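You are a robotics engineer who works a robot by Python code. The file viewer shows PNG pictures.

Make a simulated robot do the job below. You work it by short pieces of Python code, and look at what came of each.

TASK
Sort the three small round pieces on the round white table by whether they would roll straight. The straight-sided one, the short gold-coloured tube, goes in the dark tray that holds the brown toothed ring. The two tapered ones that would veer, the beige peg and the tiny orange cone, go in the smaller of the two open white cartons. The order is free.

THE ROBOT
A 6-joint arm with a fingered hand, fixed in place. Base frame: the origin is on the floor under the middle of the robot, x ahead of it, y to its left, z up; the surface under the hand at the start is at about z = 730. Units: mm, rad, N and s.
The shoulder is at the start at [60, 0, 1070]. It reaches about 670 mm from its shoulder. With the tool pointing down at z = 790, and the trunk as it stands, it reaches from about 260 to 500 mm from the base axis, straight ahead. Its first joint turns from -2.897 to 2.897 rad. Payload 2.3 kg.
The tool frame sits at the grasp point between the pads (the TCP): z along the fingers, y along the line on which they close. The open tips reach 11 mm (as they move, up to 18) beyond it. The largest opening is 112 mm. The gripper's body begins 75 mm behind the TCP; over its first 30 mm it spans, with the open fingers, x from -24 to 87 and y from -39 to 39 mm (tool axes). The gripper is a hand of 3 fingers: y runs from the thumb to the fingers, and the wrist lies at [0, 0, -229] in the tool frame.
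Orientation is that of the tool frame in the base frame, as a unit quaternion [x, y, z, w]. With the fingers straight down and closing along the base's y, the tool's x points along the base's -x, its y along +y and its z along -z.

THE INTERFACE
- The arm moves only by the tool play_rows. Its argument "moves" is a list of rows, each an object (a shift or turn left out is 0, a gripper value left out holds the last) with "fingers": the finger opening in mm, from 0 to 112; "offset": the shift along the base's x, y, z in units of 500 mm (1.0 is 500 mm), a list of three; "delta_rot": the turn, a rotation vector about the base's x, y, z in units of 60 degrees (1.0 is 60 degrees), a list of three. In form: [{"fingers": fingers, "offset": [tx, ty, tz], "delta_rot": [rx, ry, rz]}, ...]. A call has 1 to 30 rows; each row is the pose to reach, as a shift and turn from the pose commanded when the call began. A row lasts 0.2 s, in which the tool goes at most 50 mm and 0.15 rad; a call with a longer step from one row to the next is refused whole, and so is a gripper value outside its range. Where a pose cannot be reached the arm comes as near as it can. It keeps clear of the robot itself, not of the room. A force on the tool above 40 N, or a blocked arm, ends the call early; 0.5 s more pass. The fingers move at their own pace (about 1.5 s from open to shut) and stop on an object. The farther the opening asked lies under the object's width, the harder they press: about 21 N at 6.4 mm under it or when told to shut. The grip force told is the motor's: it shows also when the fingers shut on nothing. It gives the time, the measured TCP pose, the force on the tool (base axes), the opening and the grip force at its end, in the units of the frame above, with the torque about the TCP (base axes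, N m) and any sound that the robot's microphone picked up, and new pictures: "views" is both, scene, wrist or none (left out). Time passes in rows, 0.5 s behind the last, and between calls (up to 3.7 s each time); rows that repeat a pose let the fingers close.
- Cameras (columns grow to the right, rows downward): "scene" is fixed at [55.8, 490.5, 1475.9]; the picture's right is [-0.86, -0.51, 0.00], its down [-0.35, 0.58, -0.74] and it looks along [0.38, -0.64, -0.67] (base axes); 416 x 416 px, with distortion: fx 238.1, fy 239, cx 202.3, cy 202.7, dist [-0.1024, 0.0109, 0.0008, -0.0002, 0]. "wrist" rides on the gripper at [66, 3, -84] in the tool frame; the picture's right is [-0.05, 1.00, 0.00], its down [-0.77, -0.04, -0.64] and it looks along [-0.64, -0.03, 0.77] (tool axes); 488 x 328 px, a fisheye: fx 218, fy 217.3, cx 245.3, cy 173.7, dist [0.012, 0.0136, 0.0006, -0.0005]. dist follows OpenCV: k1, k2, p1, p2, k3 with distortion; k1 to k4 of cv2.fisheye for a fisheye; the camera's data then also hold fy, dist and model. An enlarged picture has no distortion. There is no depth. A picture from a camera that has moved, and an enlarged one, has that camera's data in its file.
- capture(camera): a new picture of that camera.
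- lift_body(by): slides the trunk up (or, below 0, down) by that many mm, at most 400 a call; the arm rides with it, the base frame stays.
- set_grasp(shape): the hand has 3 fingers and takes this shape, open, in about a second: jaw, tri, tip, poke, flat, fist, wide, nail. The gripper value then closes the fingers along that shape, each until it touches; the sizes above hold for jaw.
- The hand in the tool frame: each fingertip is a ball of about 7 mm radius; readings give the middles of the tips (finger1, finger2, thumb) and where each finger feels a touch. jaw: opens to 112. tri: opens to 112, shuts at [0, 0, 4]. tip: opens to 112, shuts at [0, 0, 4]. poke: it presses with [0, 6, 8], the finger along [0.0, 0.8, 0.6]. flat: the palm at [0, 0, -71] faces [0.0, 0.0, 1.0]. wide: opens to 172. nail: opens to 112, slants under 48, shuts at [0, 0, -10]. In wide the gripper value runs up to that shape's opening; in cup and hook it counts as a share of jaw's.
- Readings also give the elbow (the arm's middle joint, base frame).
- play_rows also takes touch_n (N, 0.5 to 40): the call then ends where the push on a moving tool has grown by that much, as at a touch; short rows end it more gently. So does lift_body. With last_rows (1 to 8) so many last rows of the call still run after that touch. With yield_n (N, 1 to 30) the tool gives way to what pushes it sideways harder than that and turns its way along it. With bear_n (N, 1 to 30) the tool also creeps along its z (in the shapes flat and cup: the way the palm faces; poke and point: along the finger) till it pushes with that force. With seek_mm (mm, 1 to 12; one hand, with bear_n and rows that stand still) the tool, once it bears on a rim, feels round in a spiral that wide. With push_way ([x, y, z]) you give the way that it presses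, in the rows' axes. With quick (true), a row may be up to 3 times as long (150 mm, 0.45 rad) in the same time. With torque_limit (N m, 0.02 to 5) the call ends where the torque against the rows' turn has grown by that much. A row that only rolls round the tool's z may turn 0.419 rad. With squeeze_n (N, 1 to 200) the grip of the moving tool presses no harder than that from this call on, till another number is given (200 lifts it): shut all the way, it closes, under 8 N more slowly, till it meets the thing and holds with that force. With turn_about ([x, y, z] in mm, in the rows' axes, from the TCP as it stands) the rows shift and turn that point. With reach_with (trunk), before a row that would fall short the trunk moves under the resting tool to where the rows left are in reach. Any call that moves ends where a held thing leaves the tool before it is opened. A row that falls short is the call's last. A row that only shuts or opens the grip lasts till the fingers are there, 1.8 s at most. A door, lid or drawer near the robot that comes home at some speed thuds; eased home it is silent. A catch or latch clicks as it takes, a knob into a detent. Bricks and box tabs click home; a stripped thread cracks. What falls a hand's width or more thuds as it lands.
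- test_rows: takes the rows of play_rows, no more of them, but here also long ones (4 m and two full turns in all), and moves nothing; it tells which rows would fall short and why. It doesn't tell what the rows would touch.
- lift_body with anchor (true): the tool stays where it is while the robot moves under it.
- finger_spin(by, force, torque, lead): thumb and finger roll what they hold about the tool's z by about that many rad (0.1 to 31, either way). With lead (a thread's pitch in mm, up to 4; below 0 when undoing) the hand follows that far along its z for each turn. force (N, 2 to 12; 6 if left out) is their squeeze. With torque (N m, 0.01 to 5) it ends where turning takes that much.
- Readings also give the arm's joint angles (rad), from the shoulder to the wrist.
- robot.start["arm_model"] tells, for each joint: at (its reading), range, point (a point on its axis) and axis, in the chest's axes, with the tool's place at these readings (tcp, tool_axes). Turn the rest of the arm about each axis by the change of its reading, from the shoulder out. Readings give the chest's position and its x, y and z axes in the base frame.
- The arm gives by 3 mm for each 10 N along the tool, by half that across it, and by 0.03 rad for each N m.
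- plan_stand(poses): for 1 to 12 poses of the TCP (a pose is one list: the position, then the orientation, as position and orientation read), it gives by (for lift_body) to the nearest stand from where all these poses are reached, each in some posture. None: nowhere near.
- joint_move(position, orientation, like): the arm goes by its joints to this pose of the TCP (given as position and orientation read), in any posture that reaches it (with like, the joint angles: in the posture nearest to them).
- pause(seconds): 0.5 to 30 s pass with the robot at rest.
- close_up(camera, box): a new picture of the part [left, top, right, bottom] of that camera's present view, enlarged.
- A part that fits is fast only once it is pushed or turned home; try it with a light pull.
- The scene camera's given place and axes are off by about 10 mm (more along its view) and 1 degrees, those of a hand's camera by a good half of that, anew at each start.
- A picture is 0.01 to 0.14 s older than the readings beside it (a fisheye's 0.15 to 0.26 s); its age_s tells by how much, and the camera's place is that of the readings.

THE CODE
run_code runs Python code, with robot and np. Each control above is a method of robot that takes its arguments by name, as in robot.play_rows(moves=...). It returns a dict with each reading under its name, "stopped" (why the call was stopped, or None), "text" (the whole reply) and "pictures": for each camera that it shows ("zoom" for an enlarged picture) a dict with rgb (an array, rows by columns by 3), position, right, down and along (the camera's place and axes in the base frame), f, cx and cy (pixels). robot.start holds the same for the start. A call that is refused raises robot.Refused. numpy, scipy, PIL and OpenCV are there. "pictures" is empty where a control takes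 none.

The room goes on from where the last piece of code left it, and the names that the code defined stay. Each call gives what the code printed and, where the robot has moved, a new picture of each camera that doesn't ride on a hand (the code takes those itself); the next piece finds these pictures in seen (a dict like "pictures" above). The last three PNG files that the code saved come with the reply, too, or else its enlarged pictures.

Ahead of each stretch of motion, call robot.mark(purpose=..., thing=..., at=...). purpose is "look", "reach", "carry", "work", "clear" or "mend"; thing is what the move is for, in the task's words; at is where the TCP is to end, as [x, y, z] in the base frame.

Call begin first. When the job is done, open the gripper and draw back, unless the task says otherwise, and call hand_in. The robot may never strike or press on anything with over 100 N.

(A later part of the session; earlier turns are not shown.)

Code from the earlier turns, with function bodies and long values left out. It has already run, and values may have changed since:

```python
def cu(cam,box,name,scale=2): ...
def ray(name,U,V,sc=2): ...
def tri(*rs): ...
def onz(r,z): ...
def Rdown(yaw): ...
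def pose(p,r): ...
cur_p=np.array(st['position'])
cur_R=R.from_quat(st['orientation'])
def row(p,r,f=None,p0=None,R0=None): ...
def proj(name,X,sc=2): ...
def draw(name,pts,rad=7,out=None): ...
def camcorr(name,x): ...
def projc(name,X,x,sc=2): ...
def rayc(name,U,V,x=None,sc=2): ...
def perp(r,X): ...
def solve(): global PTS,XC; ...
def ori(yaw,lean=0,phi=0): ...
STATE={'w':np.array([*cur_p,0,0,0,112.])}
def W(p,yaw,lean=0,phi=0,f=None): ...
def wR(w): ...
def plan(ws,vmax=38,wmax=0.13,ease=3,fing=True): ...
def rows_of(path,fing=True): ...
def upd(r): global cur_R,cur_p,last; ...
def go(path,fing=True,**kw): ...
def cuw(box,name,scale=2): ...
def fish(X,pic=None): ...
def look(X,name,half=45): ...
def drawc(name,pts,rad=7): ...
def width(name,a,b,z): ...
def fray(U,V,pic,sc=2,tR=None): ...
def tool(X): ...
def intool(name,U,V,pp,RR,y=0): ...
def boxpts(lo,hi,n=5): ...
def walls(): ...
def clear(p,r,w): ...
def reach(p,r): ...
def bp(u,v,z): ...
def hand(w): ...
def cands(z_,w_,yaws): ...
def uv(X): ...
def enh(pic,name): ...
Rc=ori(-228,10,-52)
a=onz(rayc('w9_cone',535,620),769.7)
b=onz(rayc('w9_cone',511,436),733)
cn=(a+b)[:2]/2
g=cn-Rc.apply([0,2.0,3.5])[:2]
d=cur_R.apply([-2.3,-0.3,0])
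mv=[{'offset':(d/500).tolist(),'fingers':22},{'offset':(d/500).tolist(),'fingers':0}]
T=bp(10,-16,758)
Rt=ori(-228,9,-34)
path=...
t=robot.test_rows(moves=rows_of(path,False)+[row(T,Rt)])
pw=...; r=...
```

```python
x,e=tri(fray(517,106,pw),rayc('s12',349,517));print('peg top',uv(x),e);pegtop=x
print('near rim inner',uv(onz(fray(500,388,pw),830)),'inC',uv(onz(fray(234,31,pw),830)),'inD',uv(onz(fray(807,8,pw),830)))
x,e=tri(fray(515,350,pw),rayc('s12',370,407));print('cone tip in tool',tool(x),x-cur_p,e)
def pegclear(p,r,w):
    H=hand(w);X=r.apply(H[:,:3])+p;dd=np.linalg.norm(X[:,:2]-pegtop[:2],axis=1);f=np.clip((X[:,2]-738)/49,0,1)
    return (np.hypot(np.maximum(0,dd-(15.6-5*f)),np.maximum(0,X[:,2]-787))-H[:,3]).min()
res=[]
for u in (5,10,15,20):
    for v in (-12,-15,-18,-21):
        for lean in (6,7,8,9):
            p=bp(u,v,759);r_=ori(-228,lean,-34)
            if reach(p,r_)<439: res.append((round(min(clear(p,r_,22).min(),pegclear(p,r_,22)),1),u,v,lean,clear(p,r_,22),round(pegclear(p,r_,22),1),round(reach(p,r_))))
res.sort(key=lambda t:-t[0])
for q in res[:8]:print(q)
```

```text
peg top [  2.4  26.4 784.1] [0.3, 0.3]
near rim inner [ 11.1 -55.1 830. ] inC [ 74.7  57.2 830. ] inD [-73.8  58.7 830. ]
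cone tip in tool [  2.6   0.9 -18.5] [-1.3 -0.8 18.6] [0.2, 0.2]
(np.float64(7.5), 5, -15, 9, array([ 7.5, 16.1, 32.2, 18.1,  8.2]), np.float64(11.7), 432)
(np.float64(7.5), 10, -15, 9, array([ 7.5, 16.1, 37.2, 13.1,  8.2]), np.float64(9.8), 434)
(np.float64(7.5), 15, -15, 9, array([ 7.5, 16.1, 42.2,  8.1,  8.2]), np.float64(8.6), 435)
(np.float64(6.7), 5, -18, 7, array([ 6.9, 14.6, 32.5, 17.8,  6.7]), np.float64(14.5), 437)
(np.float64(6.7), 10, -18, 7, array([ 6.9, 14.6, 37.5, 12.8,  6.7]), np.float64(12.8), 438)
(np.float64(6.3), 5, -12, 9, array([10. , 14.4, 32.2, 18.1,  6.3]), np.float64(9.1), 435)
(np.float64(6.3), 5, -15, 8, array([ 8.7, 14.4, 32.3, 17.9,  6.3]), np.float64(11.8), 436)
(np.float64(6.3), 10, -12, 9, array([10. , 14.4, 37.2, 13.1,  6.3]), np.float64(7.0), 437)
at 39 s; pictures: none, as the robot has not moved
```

```python
path=plan([W(bp(6,-17,810),-228,8.7,-34),W(bp(6,-16,769),-228,8.5,-34)],vmax=22,ease=2)
robot.mark(purpose='carry',thing='tiny orange cone',at=bp(6,-15,757).tolist())
r=go(path,fing=False)
print(uv(cur_p),clear(cur_p,cur_R,8),pegclear(cur_p,cur_R,8))
if r['stopped'] is None and clear(cur_p,cur_R,8).min()>7:
    q=uv(cur_p); tv=float(np.clip(q[1],-16.5,-14))
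    path=plan([W(bp(q[0],tv,755.5),-228,8.5,-34)],vmax=3,ease=1)
    r=go(path,fing=False,touch_n=1.5,views='wrist')
    print(uv(cur_p),clear(cur_p,cur_R,22),pegclear(cur_p,cur_R,22))
    enh(r['pictures']['wrist'],'w13.png')
    cu('scene',[180,140,255,215],'s13')
    cuw([205,85,305,190],'w13_cone')
```

```text
time: 40.7
position: [447.4, -247.7, 769.1]
orientation: [0.911, -0.405, 0.074, 0.01]
wrist_force: [1.8, 0.2, 0.2]
ft_torque: [0.01, -0.01, 0.0]
opening: 7.7
gripper_force: 5.5
shape: jaw
fingertips: [[10.1, 9.1, 3.6], [-10.1, 9.6, 4.5], [1.1, -9.4, 3.8]]
touch: [[4.6, 8.0, 4.2], [-6.2, 7.2, 5.1], [-0.8, -4.7, 4.1]]
joint angles: [0.572, 1.396, 0.0, 0.73, -0.264, 1.012, 1.56]
elbow: [250.4, -123.8, 1077.5]
joints allow a turn about the tool's z of: [1.396, -4.538]
trunk travel left (down, up): [-425.0, 165.0]
chest position: [0.0, 0.1, 1070.3]
chest axes: [[1.0, 0.0, 0.0001], [0.0, 1.0, -0.0003], [-0.0001, 0.0003, 1.0]]
rot err deg [ 0.2 -0.2  0.1] pos err [1.3 2.  0.1]
[  8.3 -16.6 769.1] [ 9.8 24.6 41.6 21.2 13.8] 11.151303106099785
time: 42.4
position: [446.0, -248.0, 757.4]
orientation: [0.912, -0.405, 0.072, 0.013]
wrist_force: [0.6, -0.9, 0.3]
ft_torque: [0.0, 0.05, 0.02]
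opening: 5.7
gripper_force: 5.2
shape: jaw
fingertips: [[10.9, 10.0, 4.3], [-10.1, 9.6, 4.5], [1.1, -9.4, 3.8]]
touch: [[4.8, 7.6, 5.0], [-5.7, 7.4, 6.7], [-0.9, -4.9, 4.7]]
joint angles: [0.569, 1.438, 0.0, 0.695, -0.274, 1.009, 1.571]
elbow: [253.9, -123.6, 1070.8]
joints allow a turn about the tool's z of: [1.396, -4.538]
trunk travel left (down, up): [-425.0, 165.0]
chest position: [-0.1, 0.1, 1070.3]
chest axes: [[1.0, 0.0, 0.0002], [0.0, 1.0, -0.0004], [-0.0002, 0.0004, 1.0]]
stopped in row 6: the force on the tool changed by as much as was asked; the commanded pose now lies on the row's line, as far along as the tool got
rot err deg [0.  0.1 0.1] pos err [-1.5 -0.2  1.9]
[  7.1 -17.3 757.4] [ 5.9 15.4 34.4 15.9  8.1] 12.823337306198198
s13 (416, 416, 3) {'position': [55.8, 490.5, 1475.9], 'right': [-0.8574, -0.5146, 0.0], 'down': [-0.3457, 0.576, -0.7407], 'along': [0.3812, -0.6351, -0.6718], 'f': 1306.1, 'cx': 123.1, 'cy': 347.7, 'age_s': 0.077}
w13_cone (488, 488, 3) {'position': [478.8, -291.0, 848.8], 'right': [-0.769, -0.6379, -0.0417], 'down': [-0.5618, 0.6433, 0.5201], 'along': [-0.305, 0.4234, -0.8531], 'f': 938.5, 'cx': 197.3, 'cy': 415.3, 'age_s': 0.182}
at 42 s; pictures: scene, w13.png, s13.png, w13_cone.png
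```

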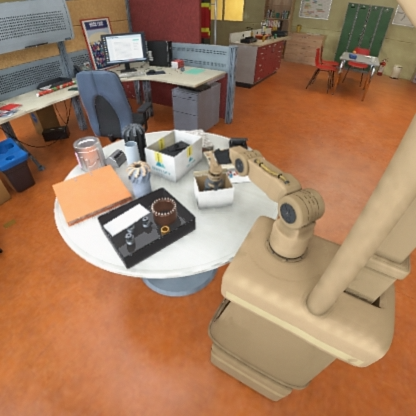

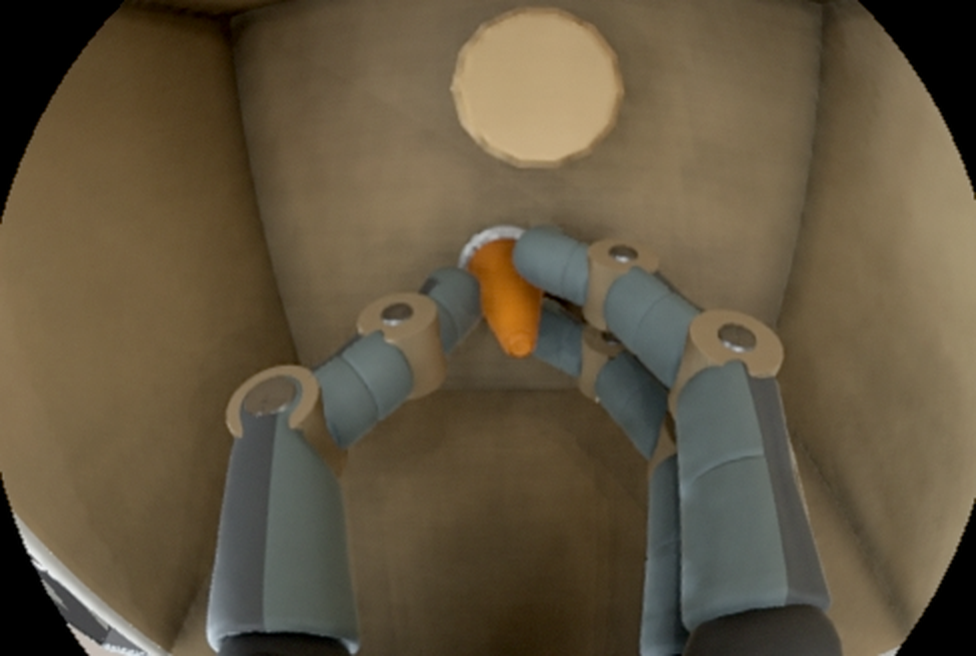

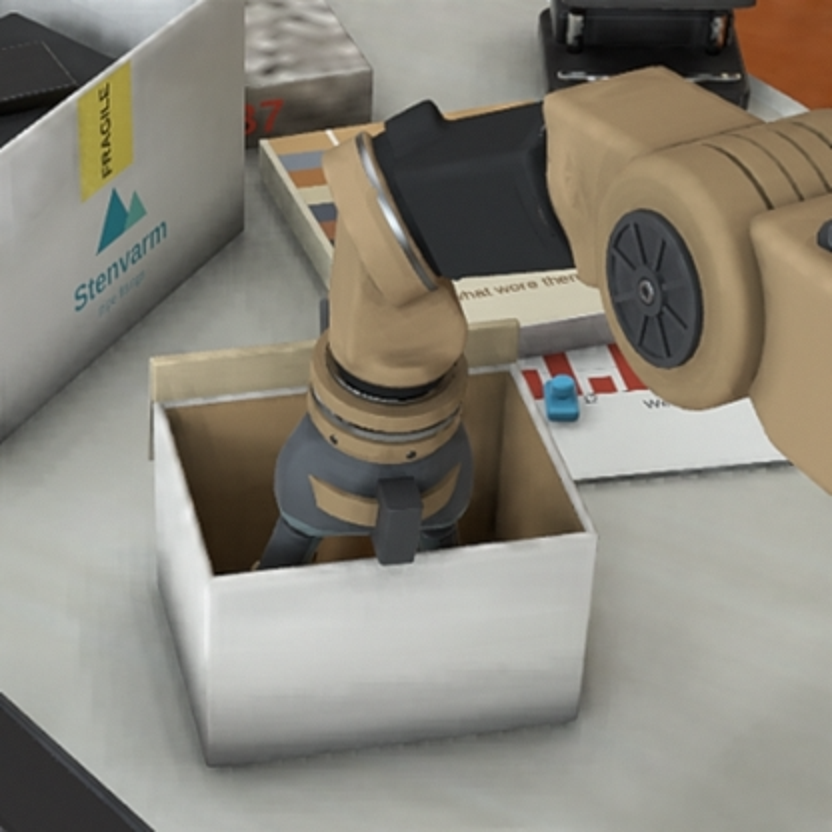

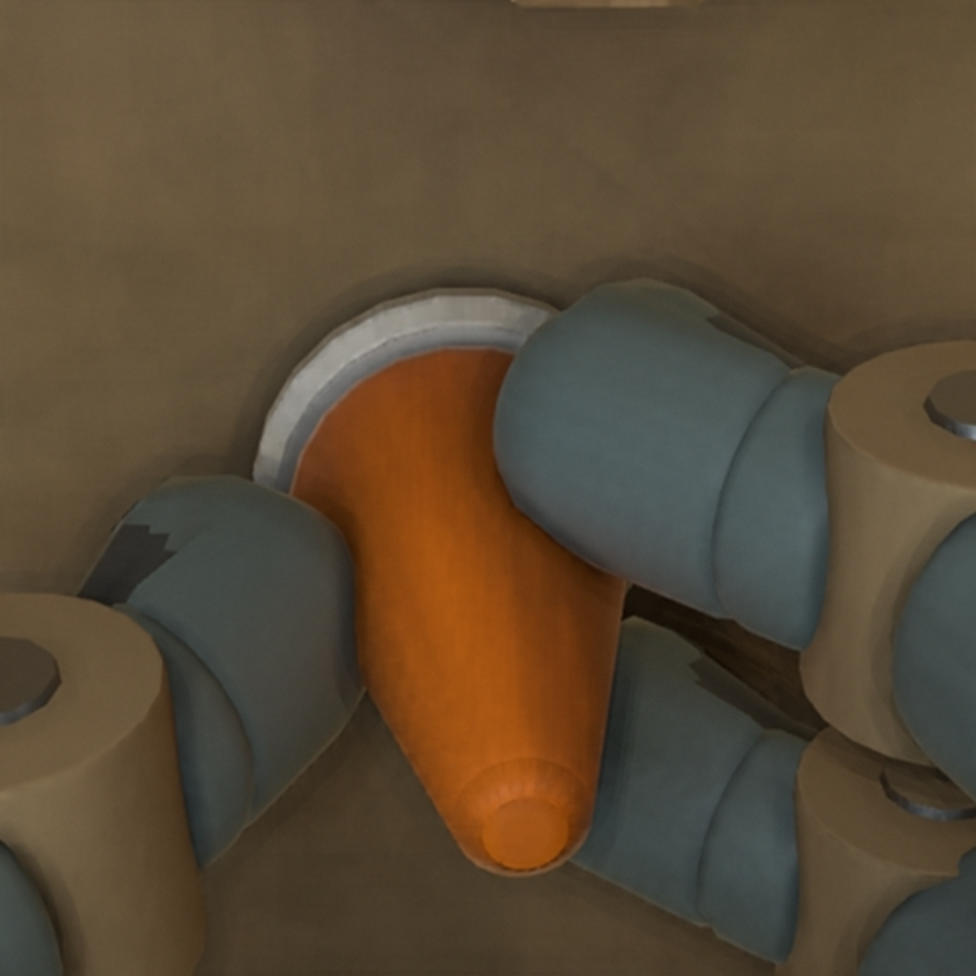

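```python
STATE['w'][6]=24
q=uv(cur_p)
end=bp(q[0]-5,-45,950)
robot.mark(purpose='clear',thing='tiny orange cone',at=end.tolist())
r=robot.play_rows(moves=[{'fingers':24}]);upd(r);print(r['opening'],r.get('touch'),r['stopped'])
path=plan([W(bp(q[0],q[1]+1,800),-228,8.5,-34,f=24),W(bp(q[0],q[1]-2,865),-228,8.5,-34,f=28),W(end,-228,6,-34,f=70)],vmax=32)
print([round(float(min(clear(w[:3],wR(w),w[6]).min(),pegclear(w[:3],wR(w),w[6]))),1) for w in path])
t=robot.test_rows(moves=rows_of(path));print(t['text'])
if t['text'].startswith('every row') and r['opening']>20:
    r=go(path,views='wrist')
    enh(r['pictures']['wrist'],'w14.png')
    look(bp(0,0,750),'w14_box',75)
    cu('scene',[50,110,300,300],'s14')
```

```text
21.8 None None
[8.8, 15.0, 19.7, 23.3, 40.6, 64.5, 83.9, 97.2, 104.0]
every row is in reach
fingertips at the last pose, as now bent (base frame): [[417.0, -251.0, 945.0], [404.0, -236.0, 943.0], [439.0, -218.0, 946.0]]
time: 46.2
position: [423.4, -230.8, 951.2]
orientation: [0.911, -0.41, 0.051, 0.008]
wrist_force: [0.1, 0.0, 1.1]
ft_torque: [0.02, -0.03, 0.04]
opening: 67.2
gripper_force: 0.1
shape: jaw
fingertips: [[9.6, 40.9, 5.4], [-10.5, 41.1, 4.0], [-0.7, -42.1, 4.1]]
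joint angles: [0.567, 0.878, 0.0, 0.906, -0.433, 1.491, 1.415]
elbow: [224.1, -104.1, 1193.1]
joints allow a turn about the tool's z of: [1.571, -4.363]
trunk travel left (down, up): [-425.0, 165.0]
chest position: [-0.1, 0.1, 1070.3]
chest axes: [[1.0, 0.0, 0.0002], [0.0, 1.0, -0.0004], [-0.0002, 0.0004, 1.0]]
rot err deg [ 0.2 -0.  -0.5] pos err [-0.3  0.1  1.2]
w14_box (488, 488, 3) {'position': [460.4, -278.5, 1039.5], 'right': [-0.7756, -0.6303, -0.0334], 'down': [-0.5385, 0.6331, 0.556], 'along': [-0.3294, 0.4492, -0.8306], 'f': 534.1, 'cx': 216.3, 'cy': 595.9, 'age_s': 0.161}
s14 (416, 416, 3) {'position': [55.8, 490.5, 1475.9], 'right': [-0.8574, -0.5146, 0.0], 'down': [-0.3457, 0.576, -0.7407], 'along': [0.3812, -0.6351, -0.6718], 'f': 376.1, 'cx': 256.1, 'cy': 204.2, 'age_s': 0.09}
at 46 s; pictures: scene, w14.png, w14_box.png, s14.png
```

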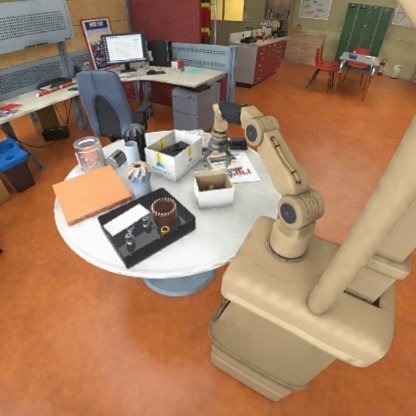

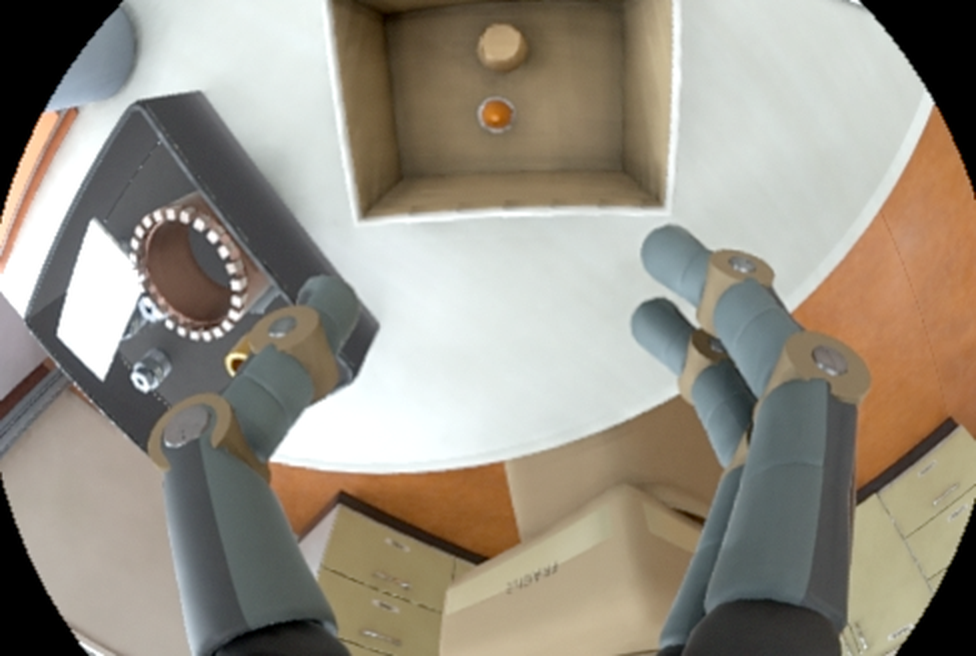

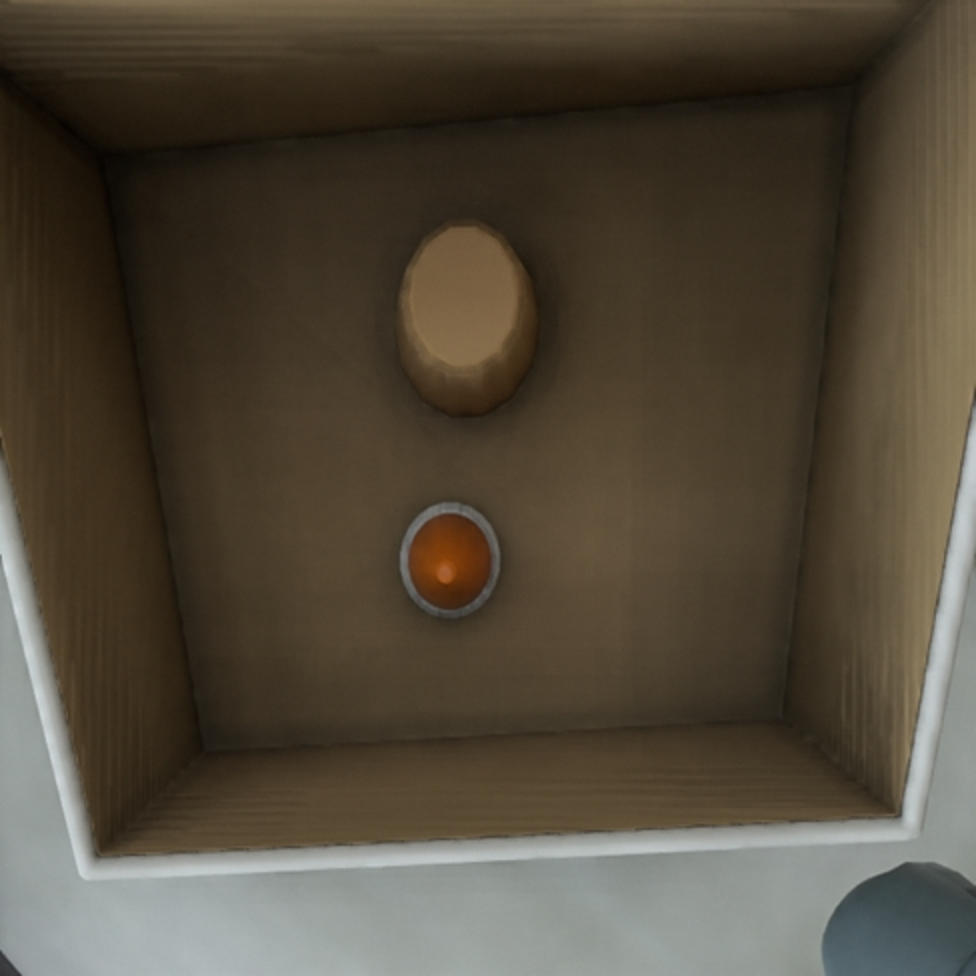

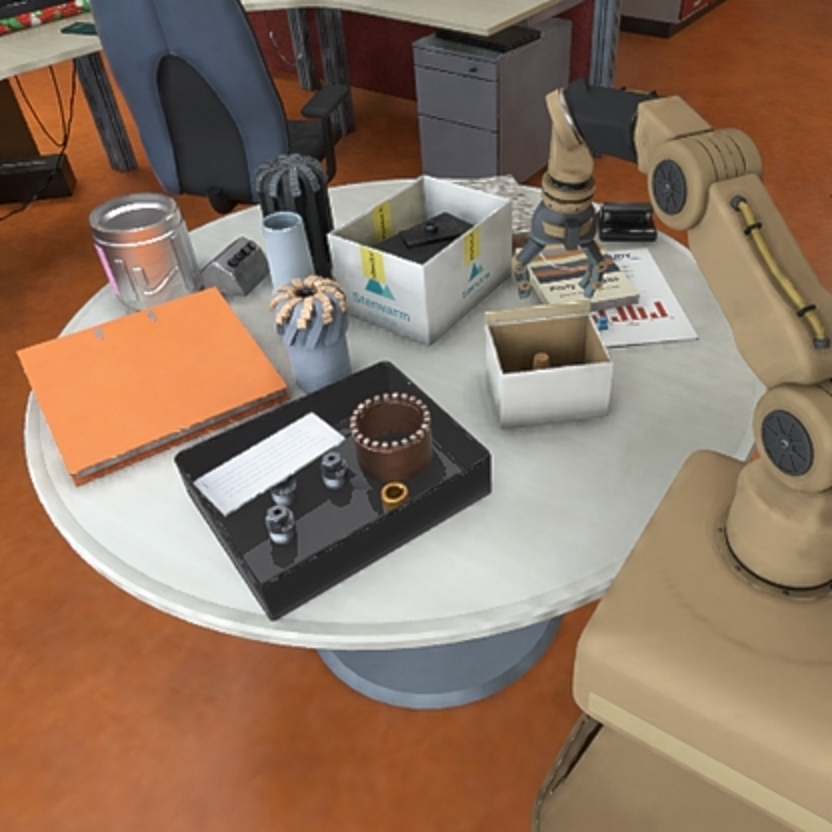

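Request:
hand_in()

```text
Handed in.
```

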